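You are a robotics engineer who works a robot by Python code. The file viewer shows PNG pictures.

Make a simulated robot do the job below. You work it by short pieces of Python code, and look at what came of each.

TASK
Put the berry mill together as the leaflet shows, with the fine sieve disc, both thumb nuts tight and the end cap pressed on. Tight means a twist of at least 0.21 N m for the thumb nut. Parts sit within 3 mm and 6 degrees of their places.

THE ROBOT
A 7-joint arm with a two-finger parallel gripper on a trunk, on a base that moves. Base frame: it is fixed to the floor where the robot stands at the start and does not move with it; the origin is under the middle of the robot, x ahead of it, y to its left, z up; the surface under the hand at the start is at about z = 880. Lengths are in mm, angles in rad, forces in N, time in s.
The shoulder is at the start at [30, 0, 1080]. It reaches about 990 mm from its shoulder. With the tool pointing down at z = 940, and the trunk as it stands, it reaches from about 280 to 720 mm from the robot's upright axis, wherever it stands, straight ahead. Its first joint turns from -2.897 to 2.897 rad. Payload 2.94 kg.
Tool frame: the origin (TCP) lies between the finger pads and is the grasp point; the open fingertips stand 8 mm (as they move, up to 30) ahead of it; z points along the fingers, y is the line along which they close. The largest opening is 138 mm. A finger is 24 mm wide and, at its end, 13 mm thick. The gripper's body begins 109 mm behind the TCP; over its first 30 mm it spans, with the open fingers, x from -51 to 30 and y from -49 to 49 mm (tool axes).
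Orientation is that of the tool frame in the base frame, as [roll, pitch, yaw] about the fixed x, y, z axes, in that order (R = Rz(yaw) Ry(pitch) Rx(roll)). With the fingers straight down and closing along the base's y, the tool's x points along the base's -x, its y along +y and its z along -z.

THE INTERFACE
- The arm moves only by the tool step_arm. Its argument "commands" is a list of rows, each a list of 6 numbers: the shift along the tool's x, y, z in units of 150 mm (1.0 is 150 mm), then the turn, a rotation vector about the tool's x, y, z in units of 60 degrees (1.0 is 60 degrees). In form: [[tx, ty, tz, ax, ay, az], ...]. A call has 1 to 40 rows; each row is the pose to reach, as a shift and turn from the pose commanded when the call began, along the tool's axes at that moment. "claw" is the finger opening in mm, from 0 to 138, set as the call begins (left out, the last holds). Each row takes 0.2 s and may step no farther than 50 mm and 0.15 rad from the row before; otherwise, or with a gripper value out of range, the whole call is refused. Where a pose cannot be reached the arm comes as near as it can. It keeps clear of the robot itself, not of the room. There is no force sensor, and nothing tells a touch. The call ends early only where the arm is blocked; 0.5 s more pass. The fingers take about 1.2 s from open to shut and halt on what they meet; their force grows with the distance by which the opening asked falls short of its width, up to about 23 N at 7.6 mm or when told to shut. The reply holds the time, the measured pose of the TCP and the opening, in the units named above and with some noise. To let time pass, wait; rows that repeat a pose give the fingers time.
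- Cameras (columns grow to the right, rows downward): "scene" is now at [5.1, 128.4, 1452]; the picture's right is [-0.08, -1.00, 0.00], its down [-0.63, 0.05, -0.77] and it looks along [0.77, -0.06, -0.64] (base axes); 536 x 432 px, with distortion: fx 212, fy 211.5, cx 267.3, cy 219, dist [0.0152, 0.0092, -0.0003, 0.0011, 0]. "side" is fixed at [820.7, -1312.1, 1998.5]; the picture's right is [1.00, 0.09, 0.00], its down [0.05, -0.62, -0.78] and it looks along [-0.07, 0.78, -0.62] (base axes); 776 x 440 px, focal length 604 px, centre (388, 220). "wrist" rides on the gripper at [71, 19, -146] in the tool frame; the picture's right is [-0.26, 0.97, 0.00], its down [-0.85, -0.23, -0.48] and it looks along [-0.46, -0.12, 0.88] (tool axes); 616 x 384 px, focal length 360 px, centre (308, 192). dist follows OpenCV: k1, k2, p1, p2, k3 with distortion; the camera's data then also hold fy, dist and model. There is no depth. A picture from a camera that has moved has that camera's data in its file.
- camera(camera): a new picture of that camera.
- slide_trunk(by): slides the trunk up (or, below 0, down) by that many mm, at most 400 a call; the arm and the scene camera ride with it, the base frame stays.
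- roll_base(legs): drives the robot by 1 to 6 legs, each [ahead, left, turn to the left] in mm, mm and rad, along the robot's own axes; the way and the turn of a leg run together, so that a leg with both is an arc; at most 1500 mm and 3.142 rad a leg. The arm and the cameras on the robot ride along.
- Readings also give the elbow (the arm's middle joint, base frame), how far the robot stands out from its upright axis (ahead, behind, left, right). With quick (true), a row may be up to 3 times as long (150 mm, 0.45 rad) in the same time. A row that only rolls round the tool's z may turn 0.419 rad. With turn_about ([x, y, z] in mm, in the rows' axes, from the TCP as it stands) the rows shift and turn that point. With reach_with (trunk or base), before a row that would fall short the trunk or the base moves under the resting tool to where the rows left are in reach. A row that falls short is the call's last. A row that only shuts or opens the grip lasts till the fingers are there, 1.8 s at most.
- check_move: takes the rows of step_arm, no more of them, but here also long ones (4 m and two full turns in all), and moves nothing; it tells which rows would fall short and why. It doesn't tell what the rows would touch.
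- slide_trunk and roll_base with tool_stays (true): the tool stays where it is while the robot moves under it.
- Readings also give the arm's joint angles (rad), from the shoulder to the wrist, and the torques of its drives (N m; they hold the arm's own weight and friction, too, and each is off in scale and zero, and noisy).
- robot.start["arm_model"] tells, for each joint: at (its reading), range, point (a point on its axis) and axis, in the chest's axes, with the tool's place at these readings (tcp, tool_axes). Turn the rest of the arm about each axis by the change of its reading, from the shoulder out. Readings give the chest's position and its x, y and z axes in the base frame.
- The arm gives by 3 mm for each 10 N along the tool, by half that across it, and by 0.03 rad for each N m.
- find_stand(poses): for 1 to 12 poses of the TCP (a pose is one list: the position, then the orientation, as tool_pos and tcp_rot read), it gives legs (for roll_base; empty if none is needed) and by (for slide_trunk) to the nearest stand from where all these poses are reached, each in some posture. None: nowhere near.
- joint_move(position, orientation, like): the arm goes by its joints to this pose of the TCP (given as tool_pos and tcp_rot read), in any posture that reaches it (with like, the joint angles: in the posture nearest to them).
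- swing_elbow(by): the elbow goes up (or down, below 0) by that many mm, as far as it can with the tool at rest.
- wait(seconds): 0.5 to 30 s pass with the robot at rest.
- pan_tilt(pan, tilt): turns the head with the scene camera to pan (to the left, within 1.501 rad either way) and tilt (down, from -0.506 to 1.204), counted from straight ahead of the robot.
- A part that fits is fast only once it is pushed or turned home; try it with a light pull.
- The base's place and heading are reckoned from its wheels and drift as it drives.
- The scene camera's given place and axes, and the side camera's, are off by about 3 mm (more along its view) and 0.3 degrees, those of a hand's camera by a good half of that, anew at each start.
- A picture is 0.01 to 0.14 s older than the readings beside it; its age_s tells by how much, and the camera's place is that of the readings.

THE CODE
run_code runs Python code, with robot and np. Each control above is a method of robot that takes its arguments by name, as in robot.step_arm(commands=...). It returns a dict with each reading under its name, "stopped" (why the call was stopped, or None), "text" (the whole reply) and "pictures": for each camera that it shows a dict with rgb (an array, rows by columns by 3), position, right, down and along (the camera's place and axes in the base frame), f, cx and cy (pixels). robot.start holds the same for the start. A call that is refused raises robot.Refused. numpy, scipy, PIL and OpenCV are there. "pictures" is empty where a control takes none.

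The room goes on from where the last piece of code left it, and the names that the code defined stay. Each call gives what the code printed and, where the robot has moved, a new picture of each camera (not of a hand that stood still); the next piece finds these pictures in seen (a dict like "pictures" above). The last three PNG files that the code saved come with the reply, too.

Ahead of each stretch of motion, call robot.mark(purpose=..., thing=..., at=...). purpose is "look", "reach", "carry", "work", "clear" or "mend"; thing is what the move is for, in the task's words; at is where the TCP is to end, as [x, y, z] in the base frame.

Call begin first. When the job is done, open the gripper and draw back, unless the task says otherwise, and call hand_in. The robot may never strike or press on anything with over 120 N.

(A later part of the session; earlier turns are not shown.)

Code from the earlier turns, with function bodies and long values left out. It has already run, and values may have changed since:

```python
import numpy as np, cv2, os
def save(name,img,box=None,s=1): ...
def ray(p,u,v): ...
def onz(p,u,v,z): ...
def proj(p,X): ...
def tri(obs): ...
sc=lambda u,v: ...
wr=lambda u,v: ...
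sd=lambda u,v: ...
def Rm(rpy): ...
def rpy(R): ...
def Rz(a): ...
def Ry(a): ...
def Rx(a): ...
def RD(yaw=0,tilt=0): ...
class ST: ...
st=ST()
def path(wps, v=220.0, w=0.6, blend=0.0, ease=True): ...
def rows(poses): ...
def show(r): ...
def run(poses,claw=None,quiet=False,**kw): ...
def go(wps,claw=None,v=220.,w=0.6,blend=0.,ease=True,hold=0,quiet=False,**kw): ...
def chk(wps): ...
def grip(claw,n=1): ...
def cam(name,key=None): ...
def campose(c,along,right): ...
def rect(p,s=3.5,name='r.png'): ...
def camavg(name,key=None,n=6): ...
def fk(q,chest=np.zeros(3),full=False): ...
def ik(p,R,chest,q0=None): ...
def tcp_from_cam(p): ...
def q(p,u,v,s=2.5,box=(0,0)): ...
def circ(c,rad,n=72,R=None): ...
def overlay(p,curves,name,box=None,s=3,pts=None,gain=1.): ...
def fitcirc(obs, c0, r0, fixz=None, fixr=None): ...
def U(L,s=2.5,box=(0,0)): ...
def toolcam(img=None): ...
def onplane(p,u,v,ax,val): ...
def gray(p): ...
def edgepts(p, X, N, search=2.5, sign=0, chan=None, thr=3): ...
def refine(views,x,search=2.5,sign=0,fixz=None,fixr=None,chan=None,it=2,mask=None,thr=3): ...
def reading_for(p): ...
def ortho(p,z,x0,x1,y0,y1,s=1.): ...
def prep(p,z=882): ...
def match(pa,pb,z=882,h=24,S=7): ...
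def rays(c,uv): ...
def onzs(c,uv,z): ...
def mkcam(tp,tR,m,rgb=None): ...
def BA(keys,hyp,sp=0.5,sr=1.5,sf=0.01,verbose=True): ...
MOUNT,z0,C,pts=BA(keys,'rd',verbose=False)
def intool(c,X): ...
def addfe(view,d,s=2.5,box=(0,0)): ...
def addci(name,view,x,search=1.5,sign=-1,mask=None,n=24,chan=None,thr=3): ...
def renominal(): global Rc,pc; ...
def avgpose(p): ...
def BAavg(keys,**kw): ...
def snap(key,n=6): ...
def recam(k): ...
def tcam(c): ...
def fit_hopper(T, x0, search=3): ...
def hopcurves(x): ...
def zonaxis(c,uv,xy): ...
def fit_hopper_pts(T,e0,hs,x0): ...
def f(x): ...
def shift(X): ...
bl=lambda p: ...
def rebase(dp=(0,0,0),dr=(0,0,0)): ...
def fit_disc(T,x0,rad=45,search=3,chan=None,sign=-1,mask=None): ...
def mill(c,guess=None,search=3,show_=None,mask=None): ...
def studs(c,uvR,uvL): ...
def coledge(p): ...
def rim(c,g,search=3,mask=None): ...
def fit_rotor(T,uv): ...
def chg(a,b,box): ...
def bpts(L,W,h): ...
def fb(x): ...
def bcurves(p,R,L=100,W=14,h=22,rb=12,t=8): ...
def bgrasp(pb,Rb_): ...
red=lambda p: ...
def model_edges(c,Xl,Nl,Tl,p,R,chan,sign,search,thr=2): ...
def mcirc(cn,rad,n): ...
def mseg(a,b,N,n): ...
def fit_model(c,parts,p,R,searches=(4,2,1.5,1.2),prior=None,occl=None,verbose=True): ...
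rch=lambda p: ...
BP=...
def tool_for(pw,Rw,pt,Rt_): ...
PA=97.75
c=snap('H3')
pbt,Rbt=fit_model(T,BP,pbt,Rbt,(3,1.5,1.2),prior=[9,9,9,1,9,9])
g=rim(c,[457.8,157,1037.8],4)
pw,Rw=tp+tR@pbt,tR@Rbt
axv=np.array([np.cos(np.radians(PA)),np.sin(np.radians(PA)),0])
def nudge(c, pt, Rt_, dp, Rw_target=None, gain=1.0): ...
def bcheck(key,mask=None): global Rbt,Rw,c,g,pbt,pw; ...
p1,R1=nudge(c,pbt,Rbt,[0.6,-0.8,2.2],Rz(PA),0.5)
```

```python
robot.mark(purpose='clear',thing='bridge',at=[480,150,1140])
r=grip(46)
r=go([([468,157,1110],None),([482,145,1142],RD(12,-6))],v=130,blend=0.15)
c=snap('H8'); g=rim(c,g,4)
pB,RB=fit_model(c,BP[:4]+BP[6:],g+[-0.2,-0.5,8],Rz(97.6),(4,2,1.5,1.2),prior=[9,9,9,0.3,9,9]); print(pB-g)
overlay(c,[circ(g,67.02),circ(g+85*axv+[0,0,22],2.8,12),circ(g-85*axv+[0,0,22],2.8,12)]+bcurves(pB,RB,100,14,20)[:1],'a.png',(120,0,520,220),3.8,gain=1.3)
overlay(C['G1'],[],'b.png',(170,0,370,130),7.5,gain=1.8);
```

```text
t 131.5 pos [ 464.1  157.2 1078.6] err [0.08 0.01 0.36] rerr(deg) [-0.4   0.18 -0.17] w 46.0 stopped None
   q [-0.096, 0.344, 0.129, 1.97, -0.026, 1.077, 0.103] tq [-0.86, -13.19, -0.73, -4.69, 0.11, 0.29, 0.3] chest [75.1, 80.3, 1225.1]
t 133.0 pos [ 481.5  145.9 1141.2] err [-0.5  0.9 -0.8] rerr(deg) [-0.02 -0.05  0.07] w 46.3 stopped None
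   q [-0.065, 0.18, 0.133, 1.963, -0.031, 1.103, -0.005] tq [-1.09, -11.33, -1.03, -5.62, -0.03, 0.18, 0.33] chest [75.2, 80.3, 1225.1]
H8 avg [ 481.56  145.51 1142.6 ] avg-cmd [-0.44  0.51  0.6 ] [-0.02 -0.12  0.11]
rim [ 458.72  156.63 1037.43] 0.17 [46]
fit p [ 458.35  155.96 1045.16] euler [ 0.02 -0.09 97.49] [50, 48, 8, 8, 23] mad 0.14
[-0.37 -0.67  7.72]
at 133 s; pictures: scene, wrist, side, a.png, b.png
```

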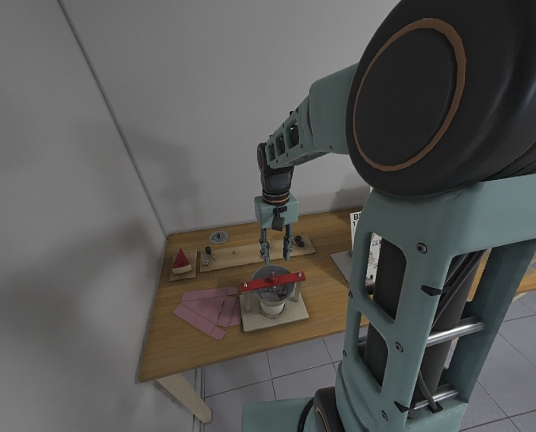

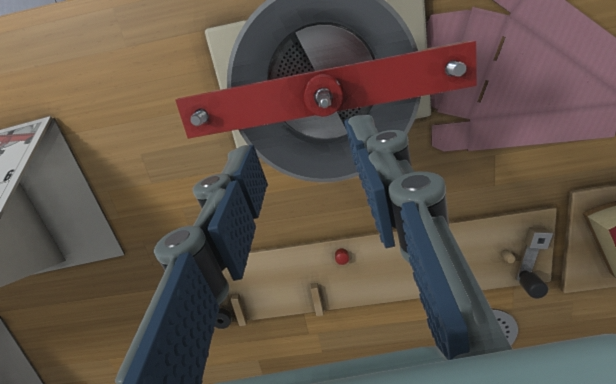

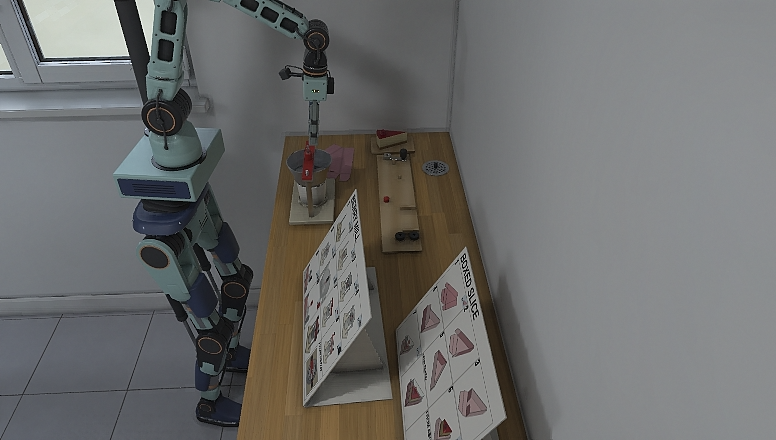

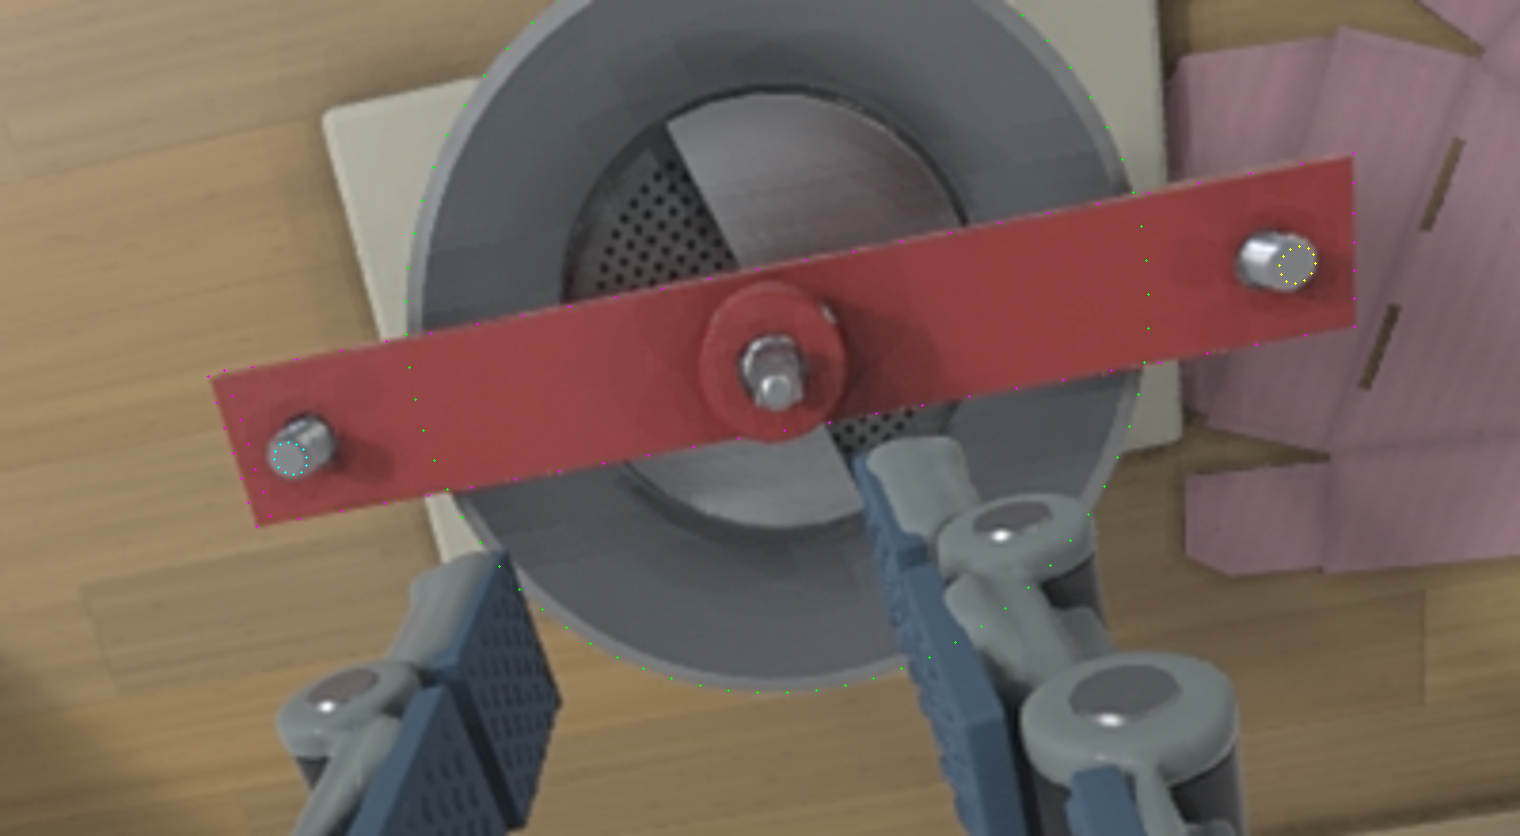

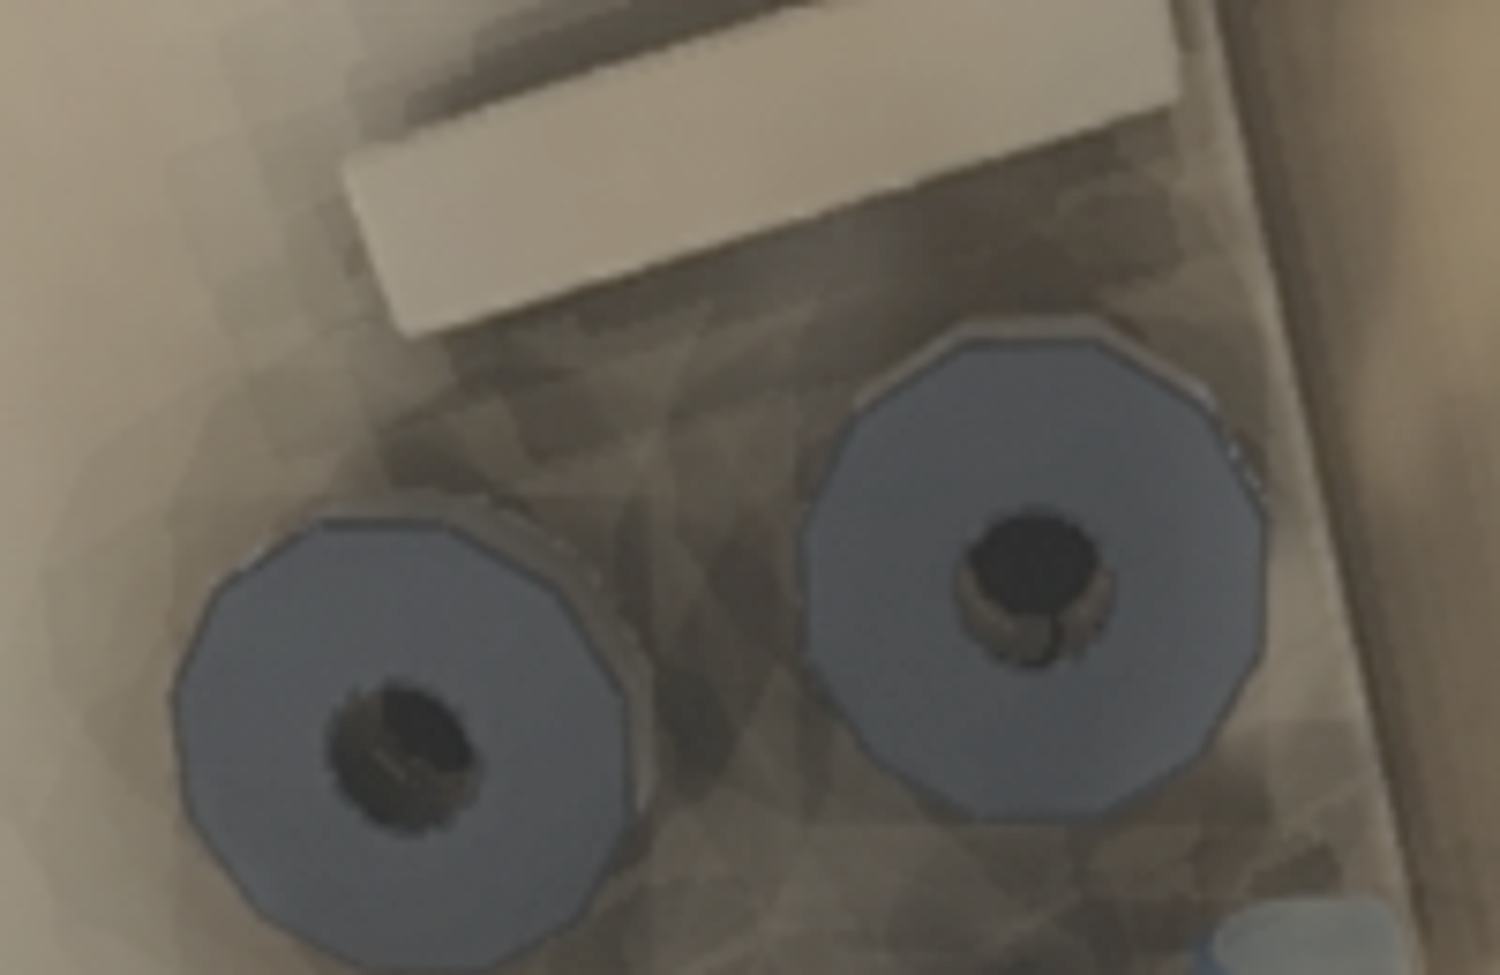

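```python
sR,sL=studs(c,*U([(289,459),(1294,264)],3.8,(120,0))); stud_b={'R':RB.T@(sR-pB),'L':RB.T@(sL-pB)}; print(stud_b)
a,b_=studs(C['H7'],*U([(125,323)],10,(135,165)),*U([(355,259)],10,(445,85))); print(Rw.T@(a-pw),Rw.T@(b_-pw))
bb=(170,0)
NA,e=tri([q(C['G1'],404,757,7.5,bb),q(C['G0'],140,330,6,(215,30)),q(C['F3'],180.5,44.5,1),q(C['F0'],197,43.5,1),q(C['E1'],630,1250-768,2)]); print('A',NA,e)
NB,e=tri([q(C['G1'],1035,589,7.5,bb),q(C['G0'],558,219,6,(215,30)),q(C['F3'],162,102,1),q(C['F0'],177,96,1),q(C['E1'],645,1300-768,2)]); print('B',NB,e)
for N,vs in [(NA,[(325,520),(440,524),(552,598),(626,700),(175,700),(190,810),(220,590)]),(NB,[(968,340),(1095,342),(1205,412),(1266,520),(1262,650),(1100,820),(975,820),(806,545),(858,415)])]:
    cen=onz(*q(C['G1'],*( (404,757) if N is NA else (1035,589)),7.5,bb),N[2])
    d=np.array([onz(*q(C['G1'],*v,7.5,bb),N[2])-cen for v in vs]); print(np.hypot(d[:,0],d[:,1]),(np.degrees(np.arctan2(d[:,1],d[:,0]))+15)%30)
for uv0,uv1 in [((408,340),(144,48)),((1180,100),None),((343,165),None)]:
    print('block',onz(*q(C['G1'],*uv0,7.5,bb),906), tri([q(C['G1'],*uv0,7.5,bb),q(C['G0'],*uv1,6,(215,30)),q(C['F0'],50,243,6,(215,30))]) if uv1 else '')
```

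```text
studs [ 470.38   72.05 1059.21] [ 447.19  240.46 1059.21] mid [ 458.79  156.26 1059.21] angle 97.84
{'R': array([-84.74,  -0.99,  14.18]), 'L': array([85.26,  0.06, 13.92])}
studs [ 470.21   72.07 1060.44] [ 447.47  240.54 1060.44] mid [ 458.84  156.31 1060.44] angle 97.69
[-84.76  -0.32  14.23] [85.24  0.15 14.52]
A [737.26  -1.78 904.02] [0.7, 0.4, 0.4, 1.1, 1.2]
B [777.17   2.68 903.88] [0.6, 0.2, 0.4, 0.3, 1.2]
[14.31 14.22 13.73 14.32 13.98 14.03 14.02] [19.45 22.03 20.74 20.95 22.6  20.49 21.68]
[14.37 14.17 14.02 14.2  14.16 14.51 14.44 13.81 14.19] [22.4  22.86 22.23 23.11 22.32 23.08 21.93 26.38 23.27]
block [744.33  22.14 906.  ] (array([742.67,  21.66, 900.04]), [0.3, 0.4, 0.3])
block [788.97  28.11 906.  ] 
block [743.04  31.38 906.  ]
at 133 s; pictures: none, as the robot has not moved
```

```python
stud_b={'R':np.array([-84.8,-0.5,14.2]),'L':np.array([85.2,0.1,14.2])}
rebase((0,0,0),(-0.1,0,-0.05))
robot.mark(purpose='reach',thing='thumb nut',at=[737.3,-1.8,922])
r=go([([600,85,1110],RD(19,-2)),([725,5,1010],RD(26)),([737.3,-1.8,950],RD(27))],claw=38,v=[200,200,130],blend=0.25)
c=snap('N0')
def poly(r,a0,n=12,k=3):
    out=[[],[],[]]
    for i in range(n):
        a=np.radians(a0+i*360/n); N=np.array([np.cos(a),np.sin(a),0]); Tn=np.array([-N[1],N[0],0])
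        for s_ in np.linspace(-2.2,2.2,k): out[0].append(N*r+Tn*s_); out[1].append(N); out[2].append(Tn)
    return tuple(np.array(o) for o in out)
blue=lambda p:p['rgb'][...,2].astype(float)-0.8*p['rgb'][...,0]
NP=[(poly(13.65,0),blue,-1),(mcirc(np.zeros(3),4.6,20),blue,1)]
pn,Rn=fit_model(c,NP,NA,Rz(21.3),(4,2,1.5,1.2),prior=[9,9,0.2,0.2,0.2,9]); print(intool(c,pn))
tp,tR=c['rd']; foot=[np.array([[x_,s_*y_,0] for x_ in np.linspace(-12,12,9) for y_ in (19,32)])@tR.T+np.r_[pn[:2],900] for s_ in (1,-1)]
overlay(c,[NP[0][0][0]@Rn.T+pn,circ(pn,4.6,14)]+foot,'a.png',(215,50,400,215),7,gain=1.5);
```

```text
t 135.7 pos [737.2   0.4 948.7] err [-0.1  2.2 -1.3] rerr(deg) [ 0.11 -0.01  0.25] w 38.5 stopped None
   q [0.169, 1.026, 0.096, 1.121, -0.098, 0.998, -0.55] tq [-0.23, -22.94, -0.52, -5.34, 0.03, -0.07, 0.3] chest [75.0, 80.3, 1225.1]
N0 avg [738.06  -0.08 949.79] avg-cmd [ 0.76  1.72 -0.21] [ 0.06 -0.04  0.32]
fit p [738.69  -1.51 904.11] euler [ 0.02 -0.04 20.98] [24, 16] mad 0.13
[ 0.15 -1.59 45.67]
at 136 s; pictures: scene, wrist, side, a.png
```

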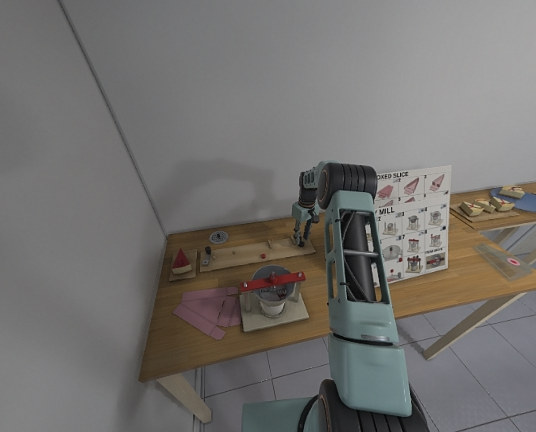

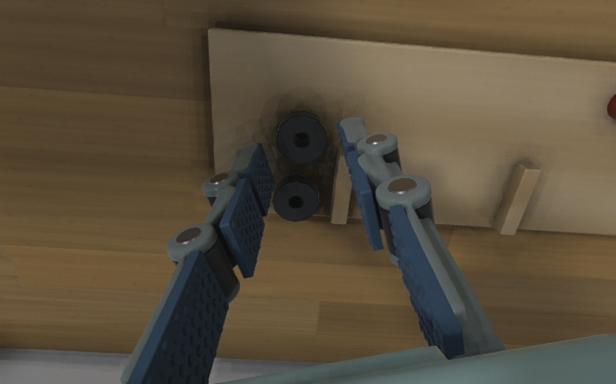

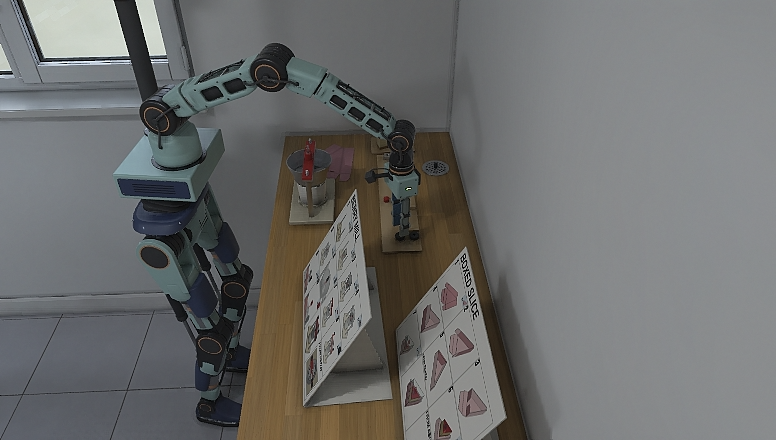

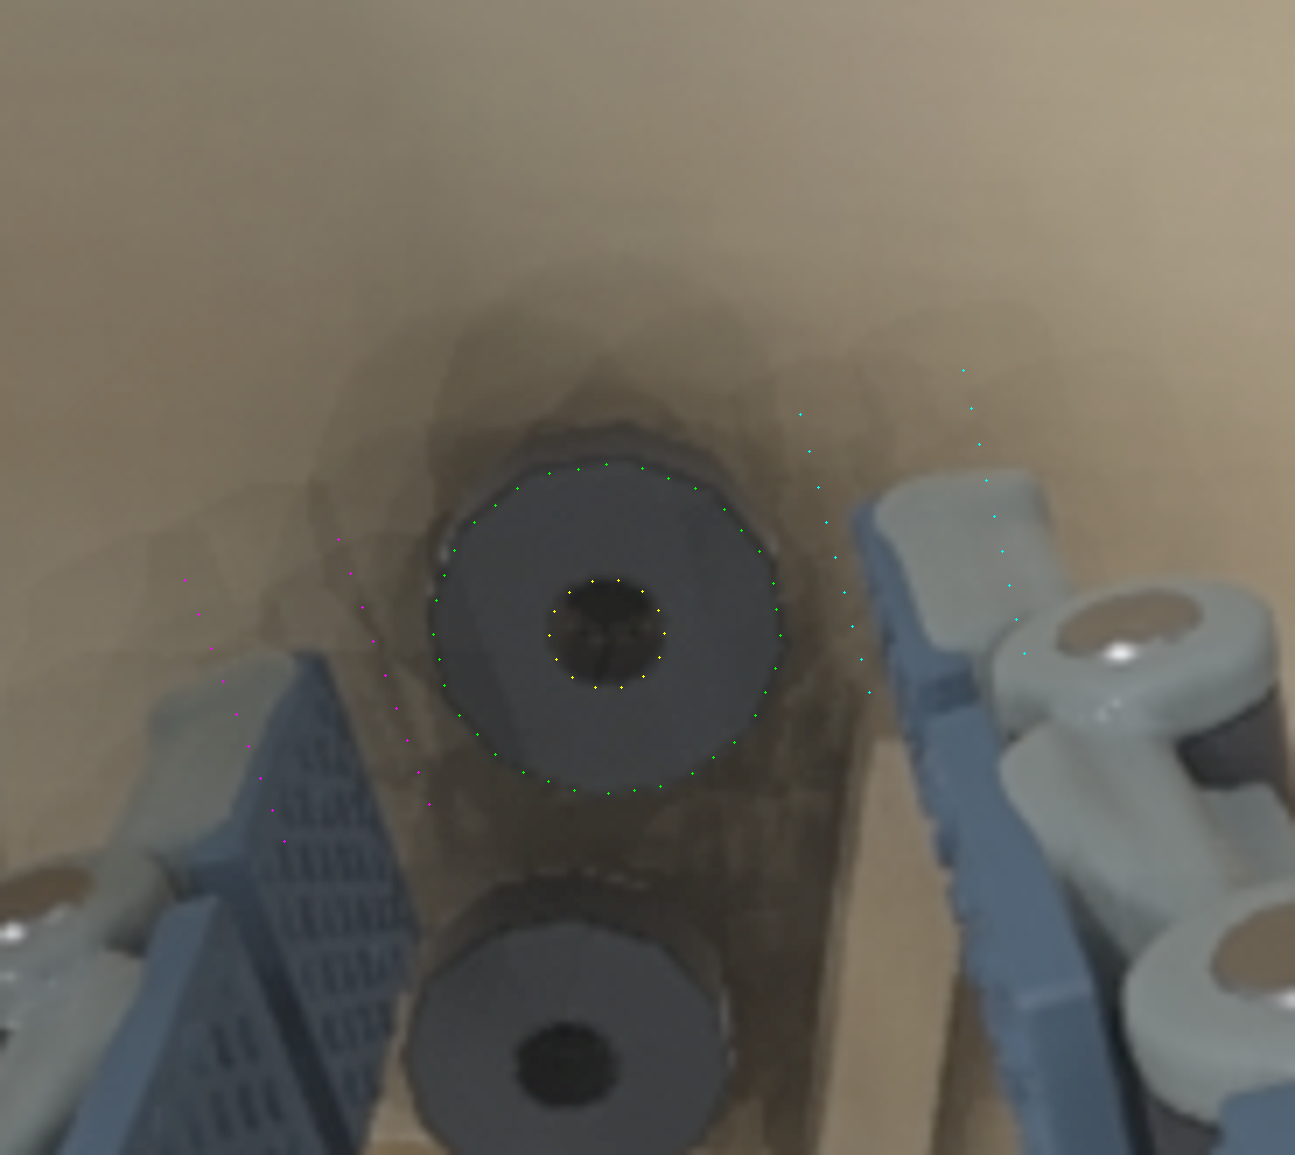

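```python
r=go([([737.8,-2.2,922.3],RD(23.5))],v=60)
c=snap('N1'); pn,Rn=fit_model(c,NP,pn,Rn,(4,2,1.5,1.2),prior=[9,9,0.2,0.2,0.2,9]); print(intool(c,pn)); tp,tR=c['rd']; pnt,Rnt=intool(c,pn),tR.T@Rn
r=grip(0)
robot.mark(purpose='carry',thing='thumb nut',at=[470,72,1085])
r=go([(st.p+[0,0,28],None)],v=80)
c=snap('N2'); T=tcam(c); pnt,Rnt=fit_model(T,NP,pnt,Rnt,(4,2,1.5,1.2),prior=[9,9,0.3,1,1,9])
overlay(T,[NP[0][0][0]@Rnt.T+pnt,circ(pnt,4.6,14)],'a.png',(240,95,375,215),9,gain=1.5);
```

```text
t 137.0 pos [738.8  -1.4 922. ] err [ 1.   0.8 -0.3] rerr(deg) [0.29 0.13 0.14] w 38.5 stopped None
   q [0.162, 1.077, 0.08, 1.107, -0.084, 0.963, -0.494] tq [-0.83, -22.76, -0.58, -5.6, 0.03, 0.04, 0.26] chest [75.0, 80.3, 1225.1]
N1 avg [738.48  -1.38 921.89] avg-cmd [ 0.68  0.82 -0.41] [0.25 0.08 0.12]
fit p [738.12  -1.28 904.19] euler [-0.   -0.11 22.58] [17, 3] mad 0.23
[ 0.3   0.16 17.69]
t 137.5 pos [737.6  -0.5 922.3] err [-0.2  1.7  0. ] rerr(deg) [0.25 0.23 0.14] w 27.5 stopped None
   q [0.162, 1.073, 0.08, 1.114, -0.086, 0.962, -0.494] tq [-0.55, -22.86, -0.57, -5.65, 0.06, 0.01, 0.28] chest [75.1, 80.3, 1225.1]
t 138.8 pos [738.2  -0.7 950.5] err [0.4 1.5 0.2] rerr(deg) [0.29 0.13 0.14] w 27.5 stopped None
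   q [0.164, 1.03, 0.084, 1.112, -0.082, 1.005, -0.496] tq [-0.66, -22.46, -0.62, -5.67, 0.07, 0.04, 0.28] chest [75.1, 80.3, 1225.1]
N2 avg [738.23  -1.32 950.31] avg-cmd [0.43 0.88 0.01] [0.23 0.07 0.1 ]
fit p [-0.42  0.12 17.66] euler [-179.93    0.53 -175.98] [4, 10] mad 0.11
at 139 s; pictures: scene, wrist, side, a.png
```

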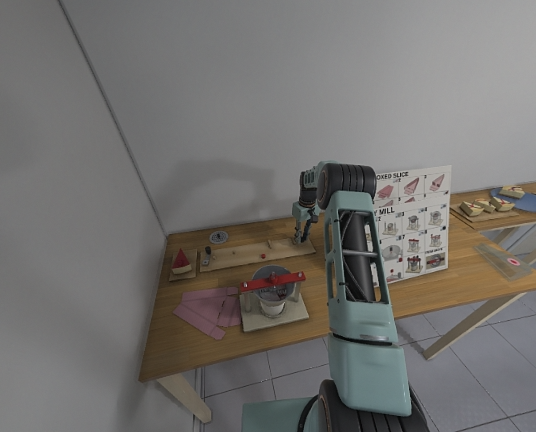

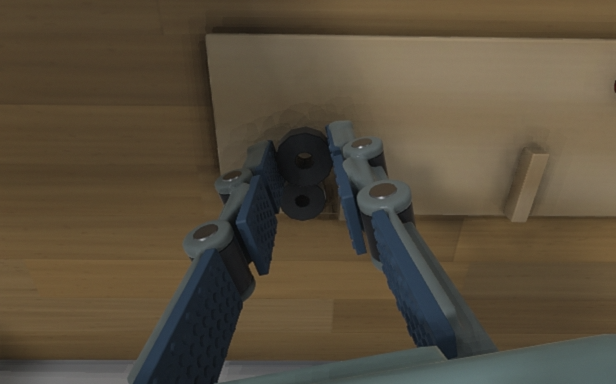

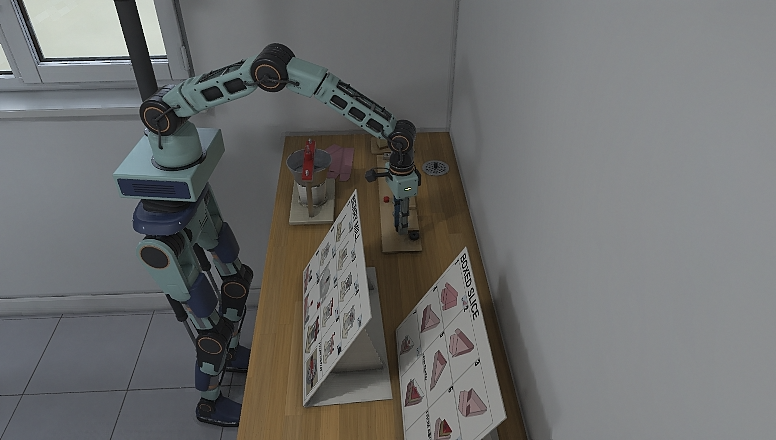

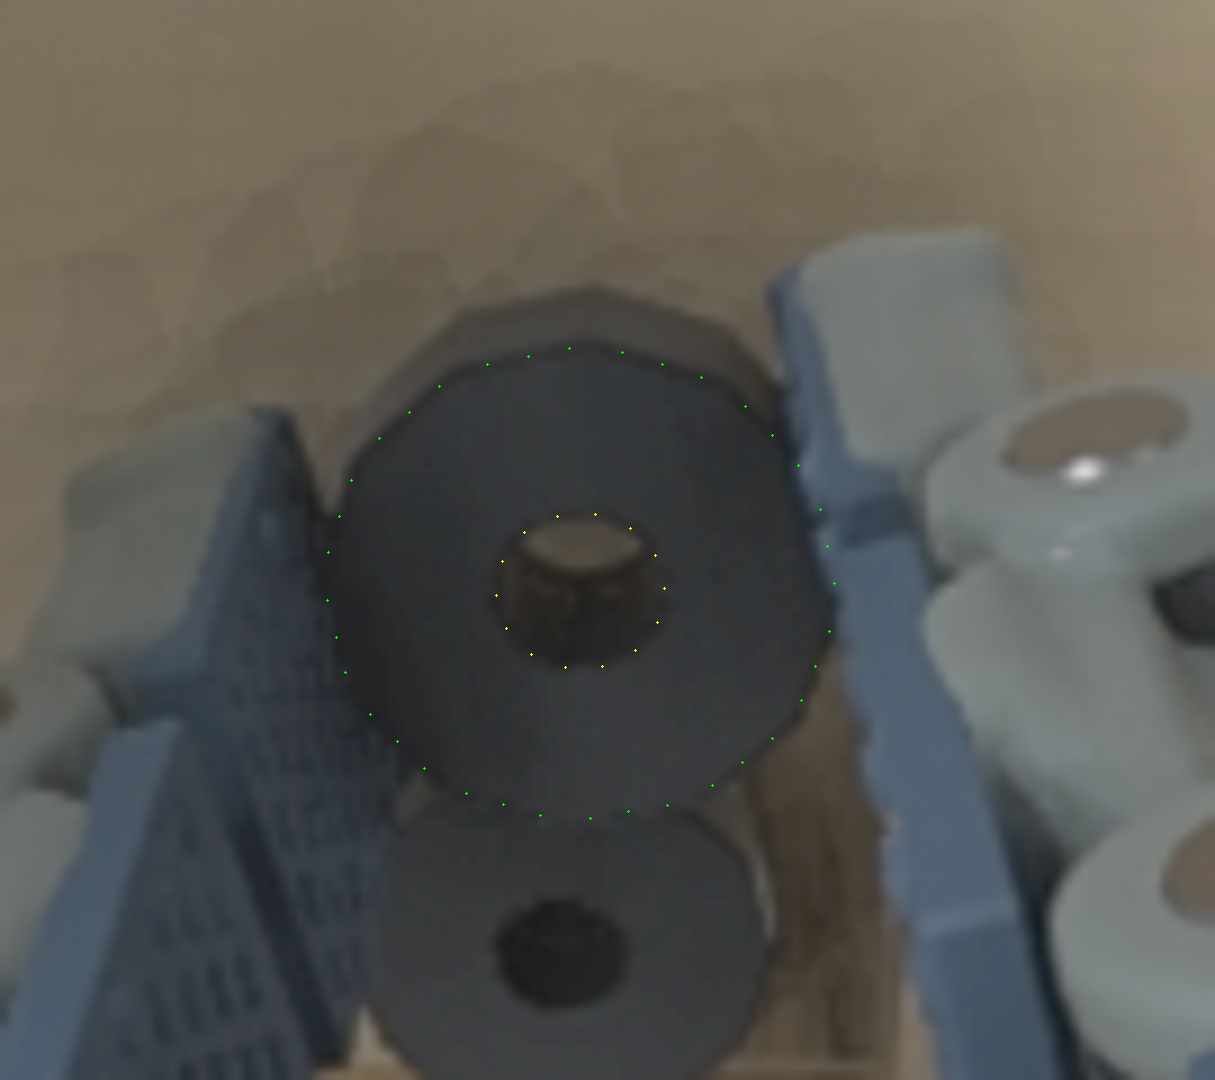

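```python
nb=np.array([-0.3,0.1,31.7]); Y0=158
tR_=RD(Y0); pT=np.array([470.3,72.3,1063.5])-tR_@nb
r=go([([715,8,1040],RD(50)),([600,40,1115],RD(100)),([490,68,1122],RD(148)),(pT+[0,0,12],tR_),(pT,tR_)],v=[170,190,190,120,60],w=0.68,blend=0.2)
def ncheck(key,side,yawg=97.6,img='a.png'):
    global c,pB,RB,stud
    c=snap(key); tp,tR=c['rd']
    fm=fingers_mask(c)
    pB,RB=fit_model(c,BP[:4],pB,RB,(5,2.5,1.5,1.2),prior=[9,9,1.0,0.15,0.15,9],occl=fm)
    stud=pB+RB@stud_b[side]; d=tp+tR@nb-stud; print('nut bottom rel stud tip',d)
    overlay(c,bcurves(pB,RB,100,14,20)[:2]+[circ(stud,3,12),circ(tp+tR@(nb-[0,0,14]),4.6,14)],img,None,2.5,gain=1.3)
    return d
def fingers_mask(c):
    f=c['rgb'].astype(float); notred=~((f[...,0]>f[...,1]*1.35)); fing=(f[...,2]>f[...,0]*1.12)|((f[...,1]>f[...,0]*1.04))
    from scipy.ndimage import binary_dilation,binary_opening
    m=binary_dilation(binary_opening(fing,iterations=2),iterations=3)
    return lambda uv: 220<uv[0]<420 and uv[1]>115 and (m[int(uv[1]),int(uv[0])] or np.hypot(uv[0]-304,uv[1]-158)<34)
d=ncheck('N3','R')
```

```text
t 143.0 pos [ 469.9   74.6 1094.7] err [-0.72  2.32 -0.5 ] rerr(deg) [-0.07 -0.09 -0.  ] w 27.5 stopped None
   q [0.621, 0.168, 0.658, 2.173, -0.138, 0.84, -2.642] tq [-0.94, -9.18, -0.51, -5.01, 0.04, -0.06, 0.32] chest [75.2, 80.2, 1225.1]
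N3 avg [ 470.92   74.04 1094.95] avg-cmd [ 0.31  1.76 -0.25] [-0.01 -0.06  0.01]
fit p [ 459.31  155.85 1045.23] euler [ 0.   -0.11 97.85] [10, 31, 6, 5] mad 0.2
nut bottom rel stud tip [-0.76  2.17  3.98]
at 143 s; pictures: scene, wrist, side, a.png
```

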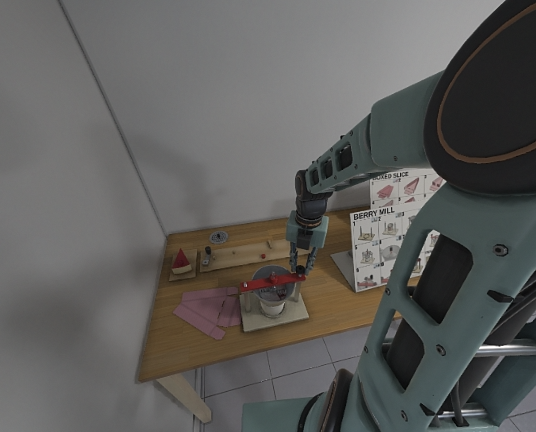

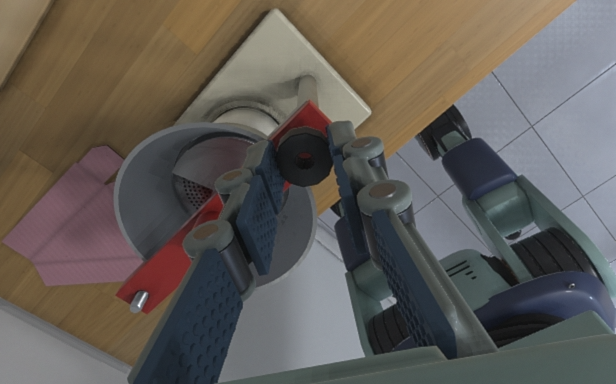

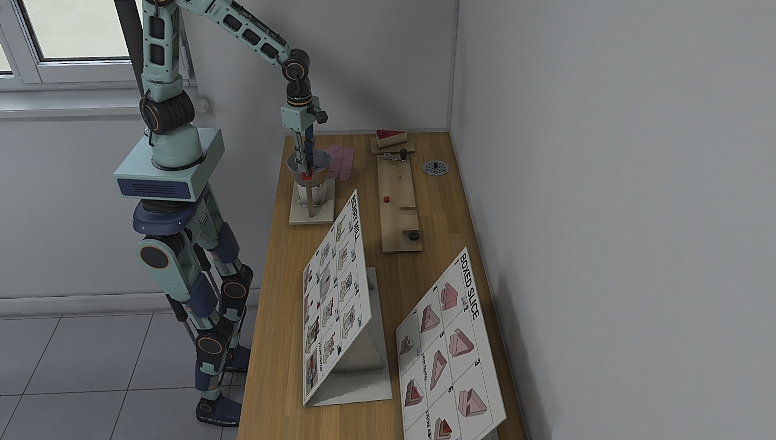

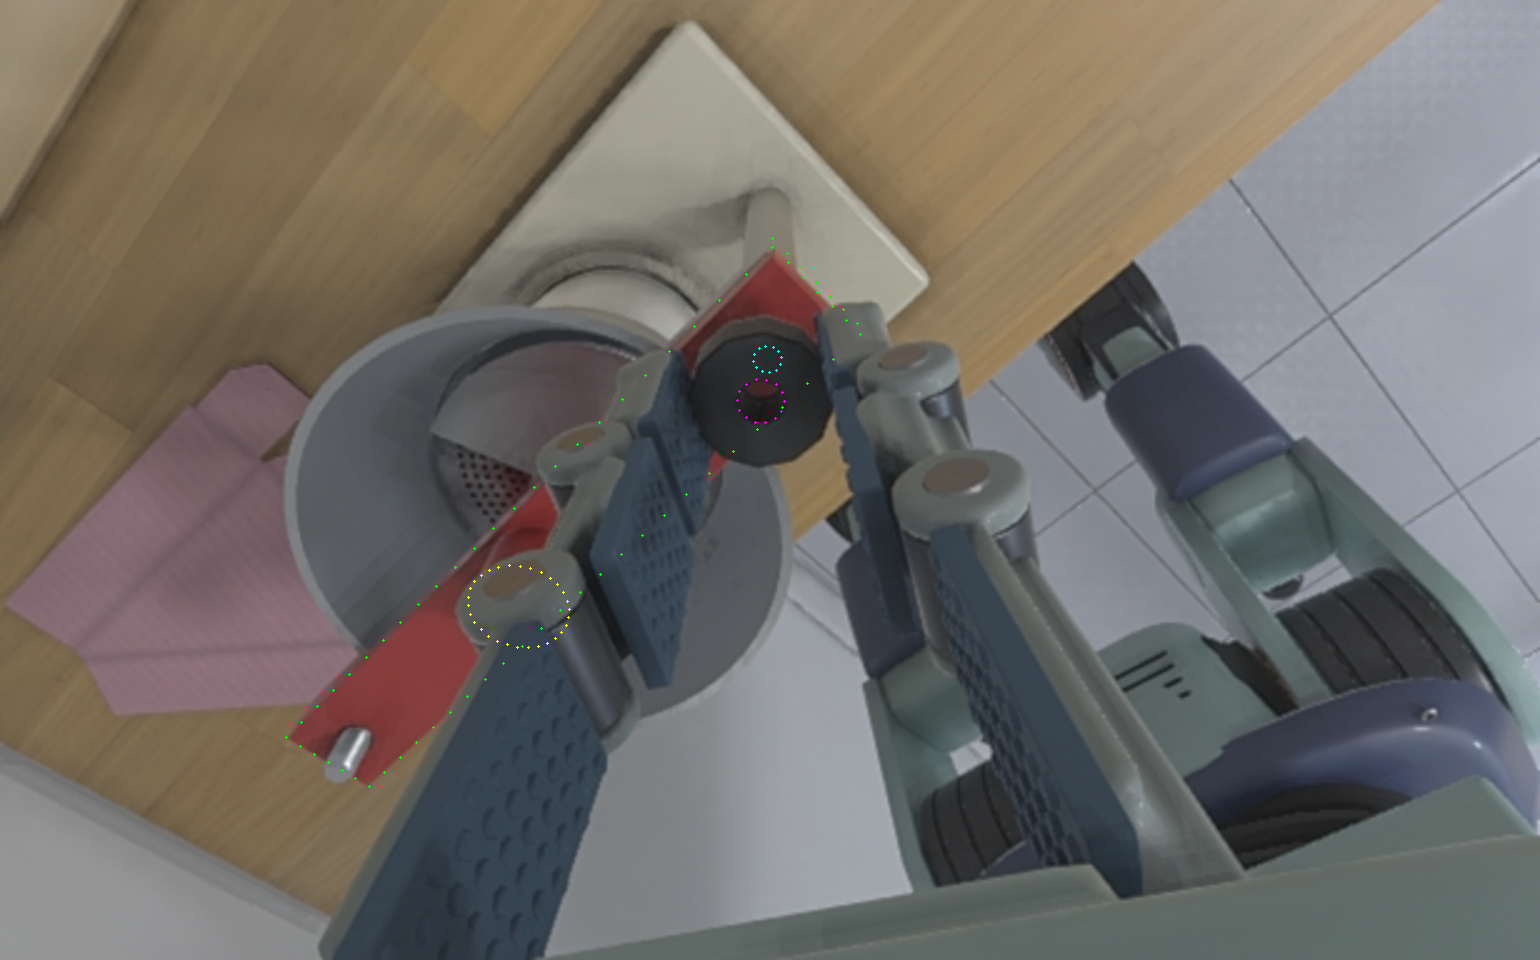

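```python
g2=rim(c,[459,156.7,1037.6],3,mask=lambda p,a:not(215<a[0]<290 and a[1]>135)); print(pB-g2)
s2=g2+np.array([-0.37,-0.67,7.8])+Rz(97.5)@stud_b['R']; tp,tR=c['rd']; print('by rim',tp+tR@nb-s2)
print('far stud',onz(c,*U([(337,769)])[0],g2[2]+22)-(g2+np.array([-0.37,-0.67,7.8])+Rz(97.5)@stud_b['L']))
low=np.array([[x_,y_,-8] for x_,y_ in [(-100,y) for y in np.linspace(-14,14,15)]+[(x,-14) for x in np.linspace(-100,-60,20)]])
overlay(c,bcurves(pB,RB,100,14,20)[:1]+[low@RB.T+pB,circ(stud,3,12),circ(tp+tR@(nb-[0,0,14]),4.6,14),circ(np.r_[stud[:2],898],8,24)],'a.png',(250,65,365,195),9,gain=1.5);
```

```text
rim [ 458.52  157.71 1036.7 ] 0.11 [43]
[ 0.79 -1.86  8.53]
by rim [0.92 1.02 4.56]
far stud [ 0.98 -1.88  0.  ]
at 143 s; pictures: a.png
```

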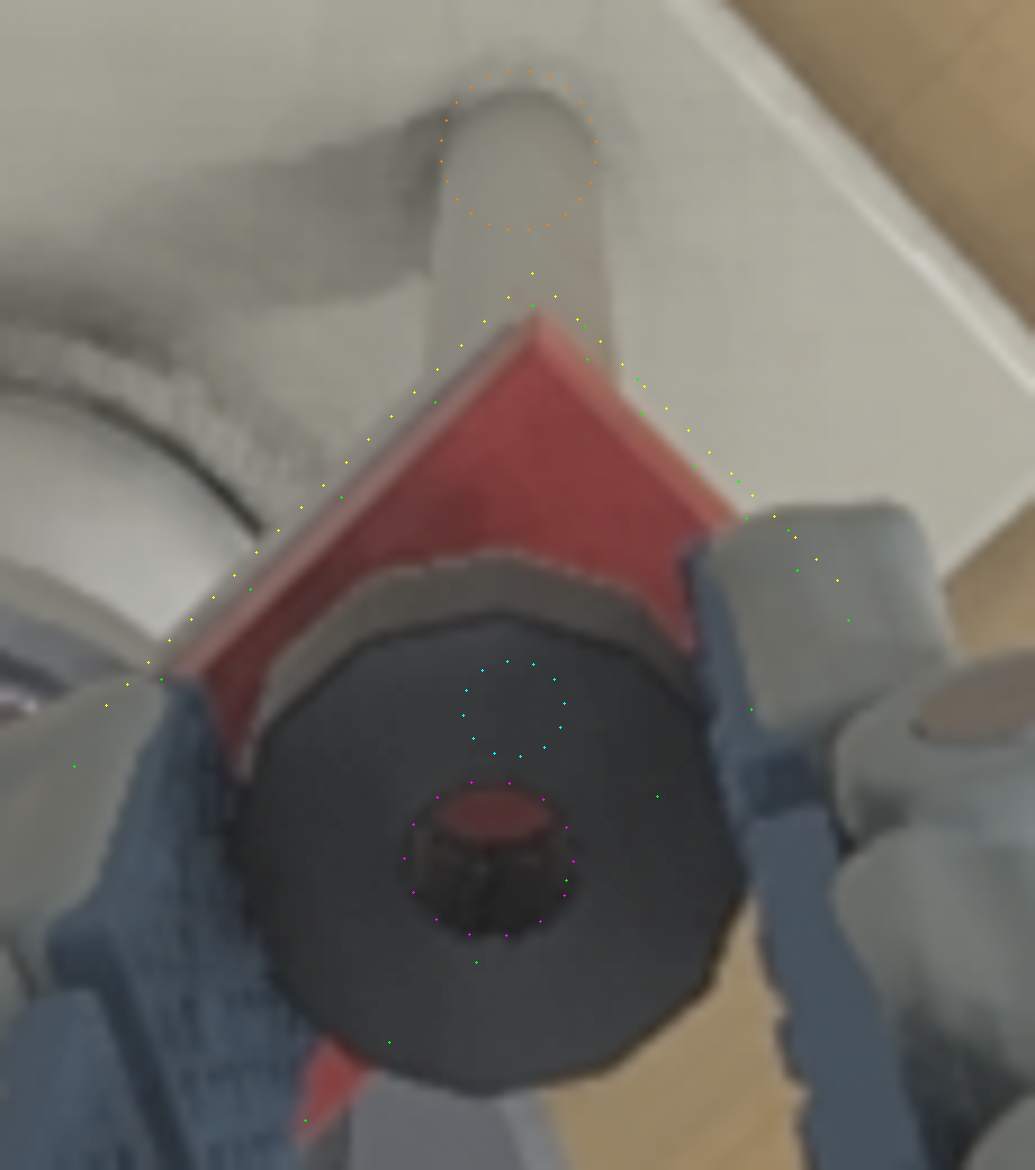

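```python
def BPd(c,p,R):
    o=R.T@(c['position']-p); out=[]
    for a,b,N,n in [([-97,14],[97,14],[0,1],60),([-97,-14],[97,-14],[0,-1],60),([100,-12],[100,12],[1,0],12),([-100,-12],[-100,12],[-1,0],12)]:
        z=-8 if (o[:2]-np.array(a))@np.array(N)>0 else 0
        out.append((mseg(a+[z],b+[z],N+[0],n),red,-1))
    return out
def ncheck(key,side,img='a.png',new=True):
    global c,pB,RB,stud
    if new: c=snap(key)
    tp,tR=c['rd']; fm=fingers_mask(c)
    pB,RB=fit_model(c,BPd(c,pB,RB),pB,Rz(97.55),(6,2.5,1.5,1.2),prior=[9,9,1.0,0.1,0.1,1],occl=fm)
    stud=pB+RB@stud_b[side]; d=tp+tR@nb-stud; print('nut bottom rel stud tip',d)
    u,v=proj(c,stud)[0]
    overlay(c,bcurves(pB,RB,100,14,20)[:1]+[circ(stud,3,12),circ(tp+tR@(nb-[0,0,14]),4.6,14),circ(np.r_[stud[:2],898],8,24)],img,(235,65,380,205),7.5,gain=1.5)
    return d
for z in (1044.5,1045.5): print(z,tp+tR@nb-(onz(c,*U([(538,345)],9,(250,65))[0],z)+Rz(97.5)@[15.2,13.5,14.2]))
pB=g2+[-0.37,-0.67,7.8]
d=ncheck('N3','R',new=False)
```

```text
1044.5 [1.41 0.78 4.55]
1045.5 [1.21 0.94 3.55]
fit p [ 457.5   157.12 1044.18] euler [ 0.    0.   97.94] [0, 37, 8, 9] mad 0.18
nut bottom rel stud tip [0.93 0.85 4.87]
at 143 s; pictures: a.png
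```

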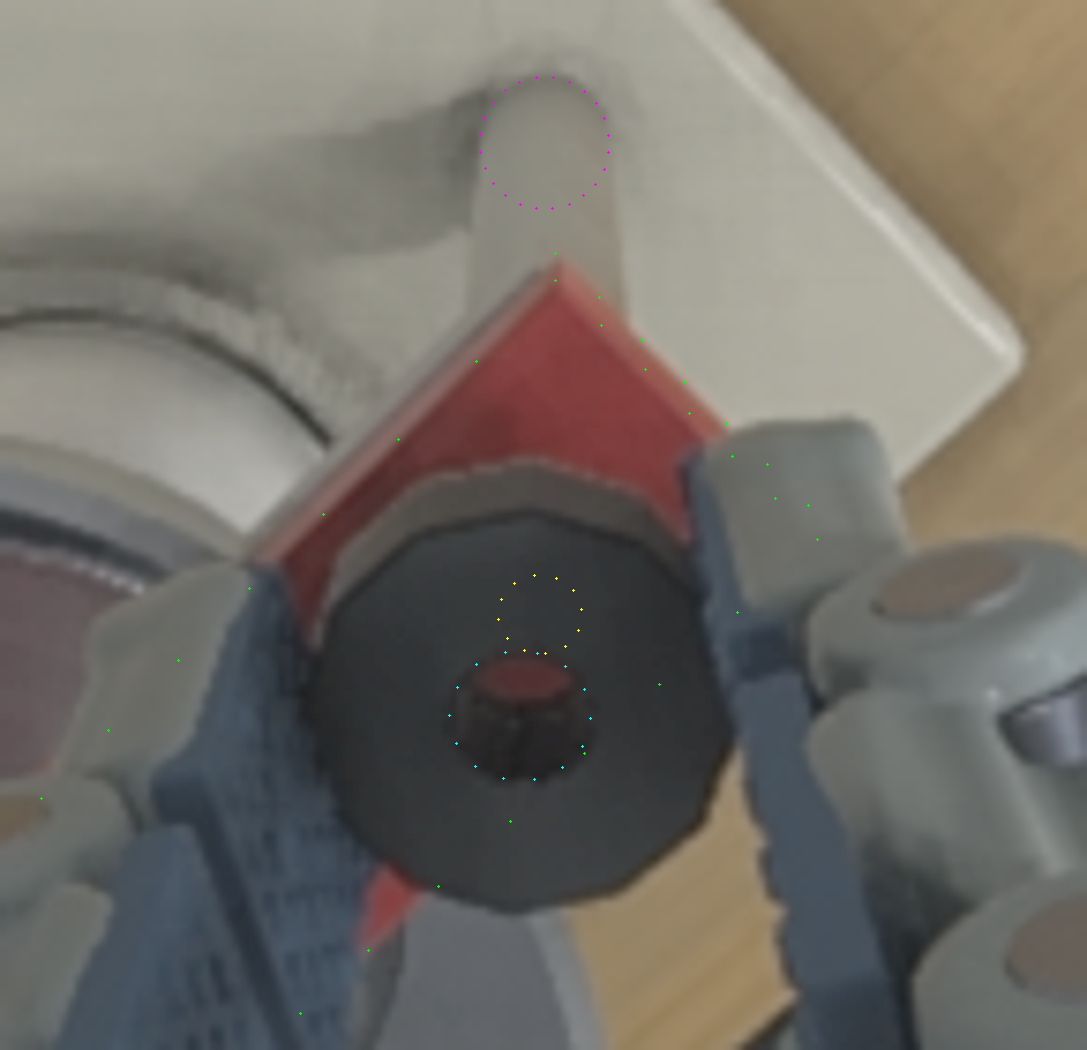

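```python
t=st.p+[-0.8,-0.7,0]
r=go([(t+[0,0,-3],None),(t+[0,0,-10],None)],v=14)
d=ncheck('N4','R')
```

```text
t 144.3 pos [ 469.4   72.3 1084.5] err [-0.42  0.72 -0.7 ] rerr(deg) [-0.03  0.01 -0.12] w 27.5 stopped None
   q [0.614, 0.19, 0.649, 2.185, -0.159, 0.81, -2.627] tq [-0.74, -9.55, -0.28, -4.77, 0.06, -0.07, 0.3] chest [75.2, 80.2, 1225.1]
N4 avg [ 470.27   72.3  1084.93] avg-cmd [ 0.46  0.72 -0.27] [-0.01  0.04 -0.07]
fit p [ 457.04  156.78 1044.61] euler [ 0.01 -0.04 97.97] [2, 39, 8, 7] mad 0.21
nut bottom rel stud tip [ 0.63 -0.55 -5.53]
at 144 s; pictures: scene, wrist, side, a.png
```

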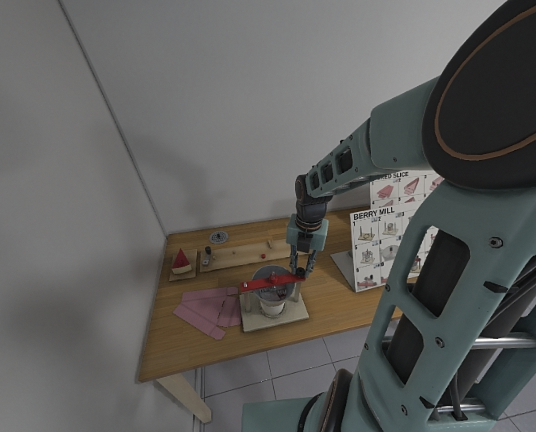

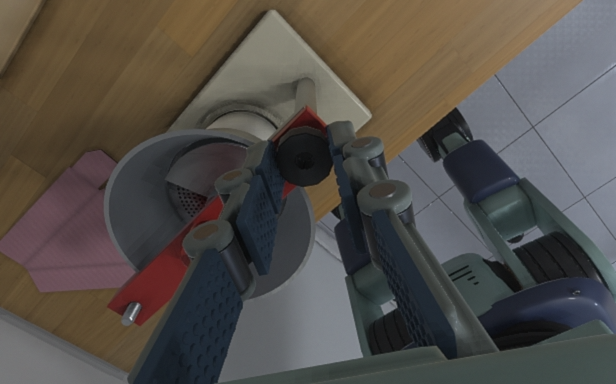

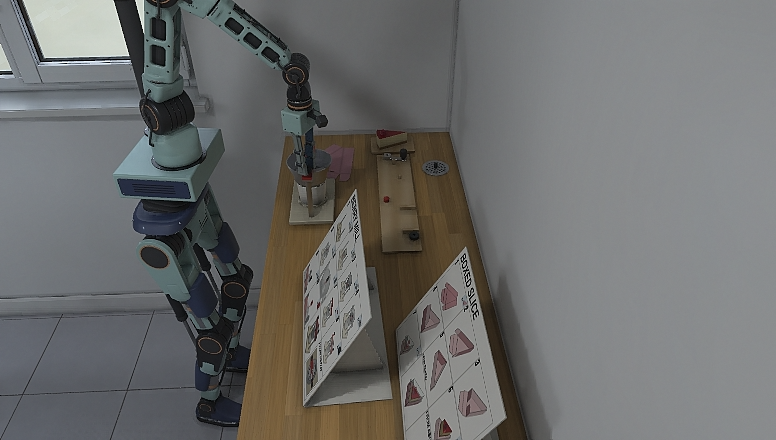

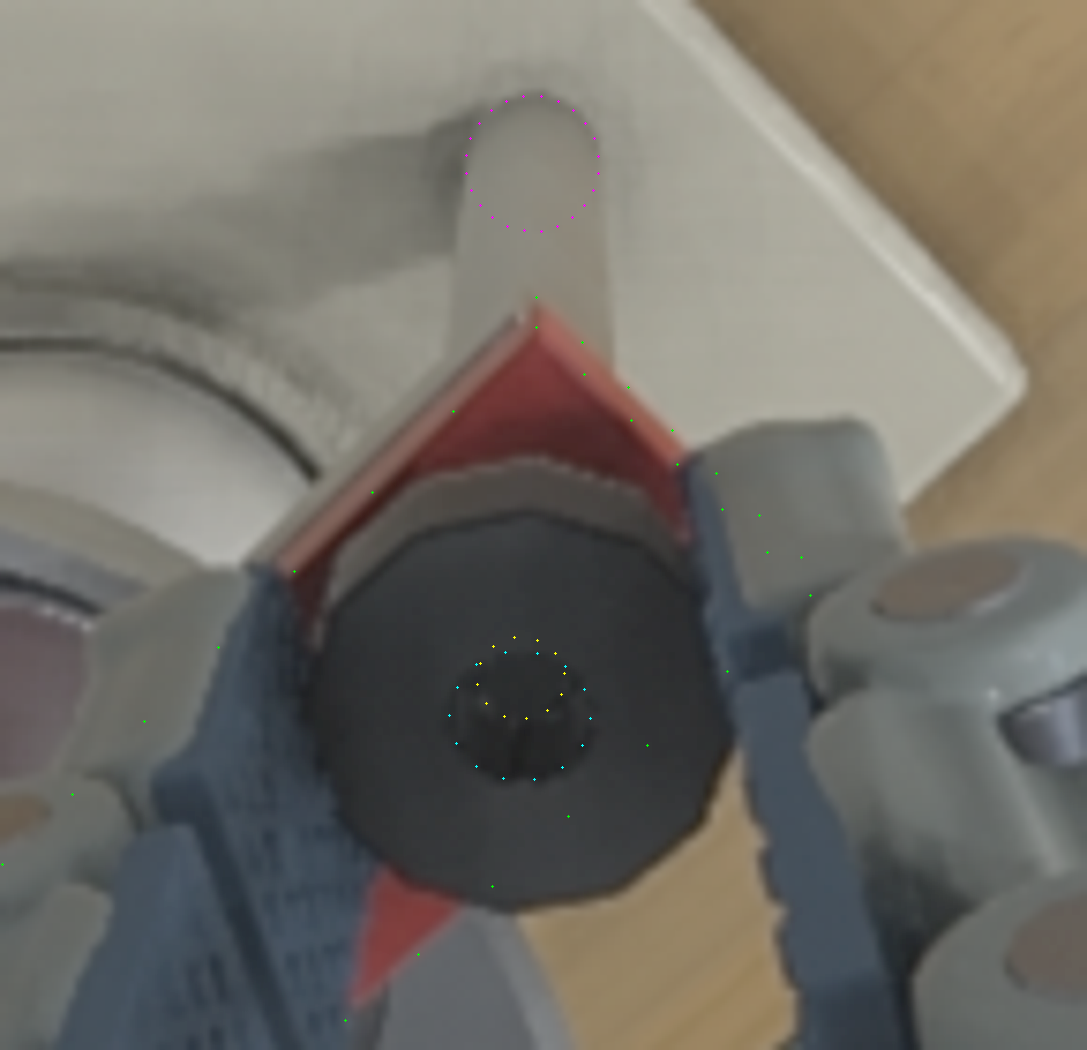

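```python
r=go([(st.p+[-0.3,0.2,-4],None)],v=12)
d=ncheck('N5','R')
```

```text
t 145.2 pos [ 469.3   72.9 1082.7] err [-0.22  1.12  1.5 ] rerr(deg) [ 0.04 -0.14 -0.12] w 27.5 stopped None
   q [0.611, 0.197, 0.648, 2.189, -0.166, 0.801, -2.618] tq [-1.46, -9.01, 0.13, -5.2, 0.0, -0.05, 0.33] chest [75.1, 80.1, 1225.1]
N5 avg [ 470.8    72.57 1082.36] avg-cmd [1.29 0.79 1.16] [ 0.02 -0.06 -0.1 ]
fit p [ 457.69  156.66 1045.26] euler [ 0.   -0.07 98.05] [3, 38, 8, 7] mad 0.19
nut bottom rel stud tip [ 0.47 -0.14 -8.7 ]
at 145 s; pictures: scene, wrist, side, a.png
```

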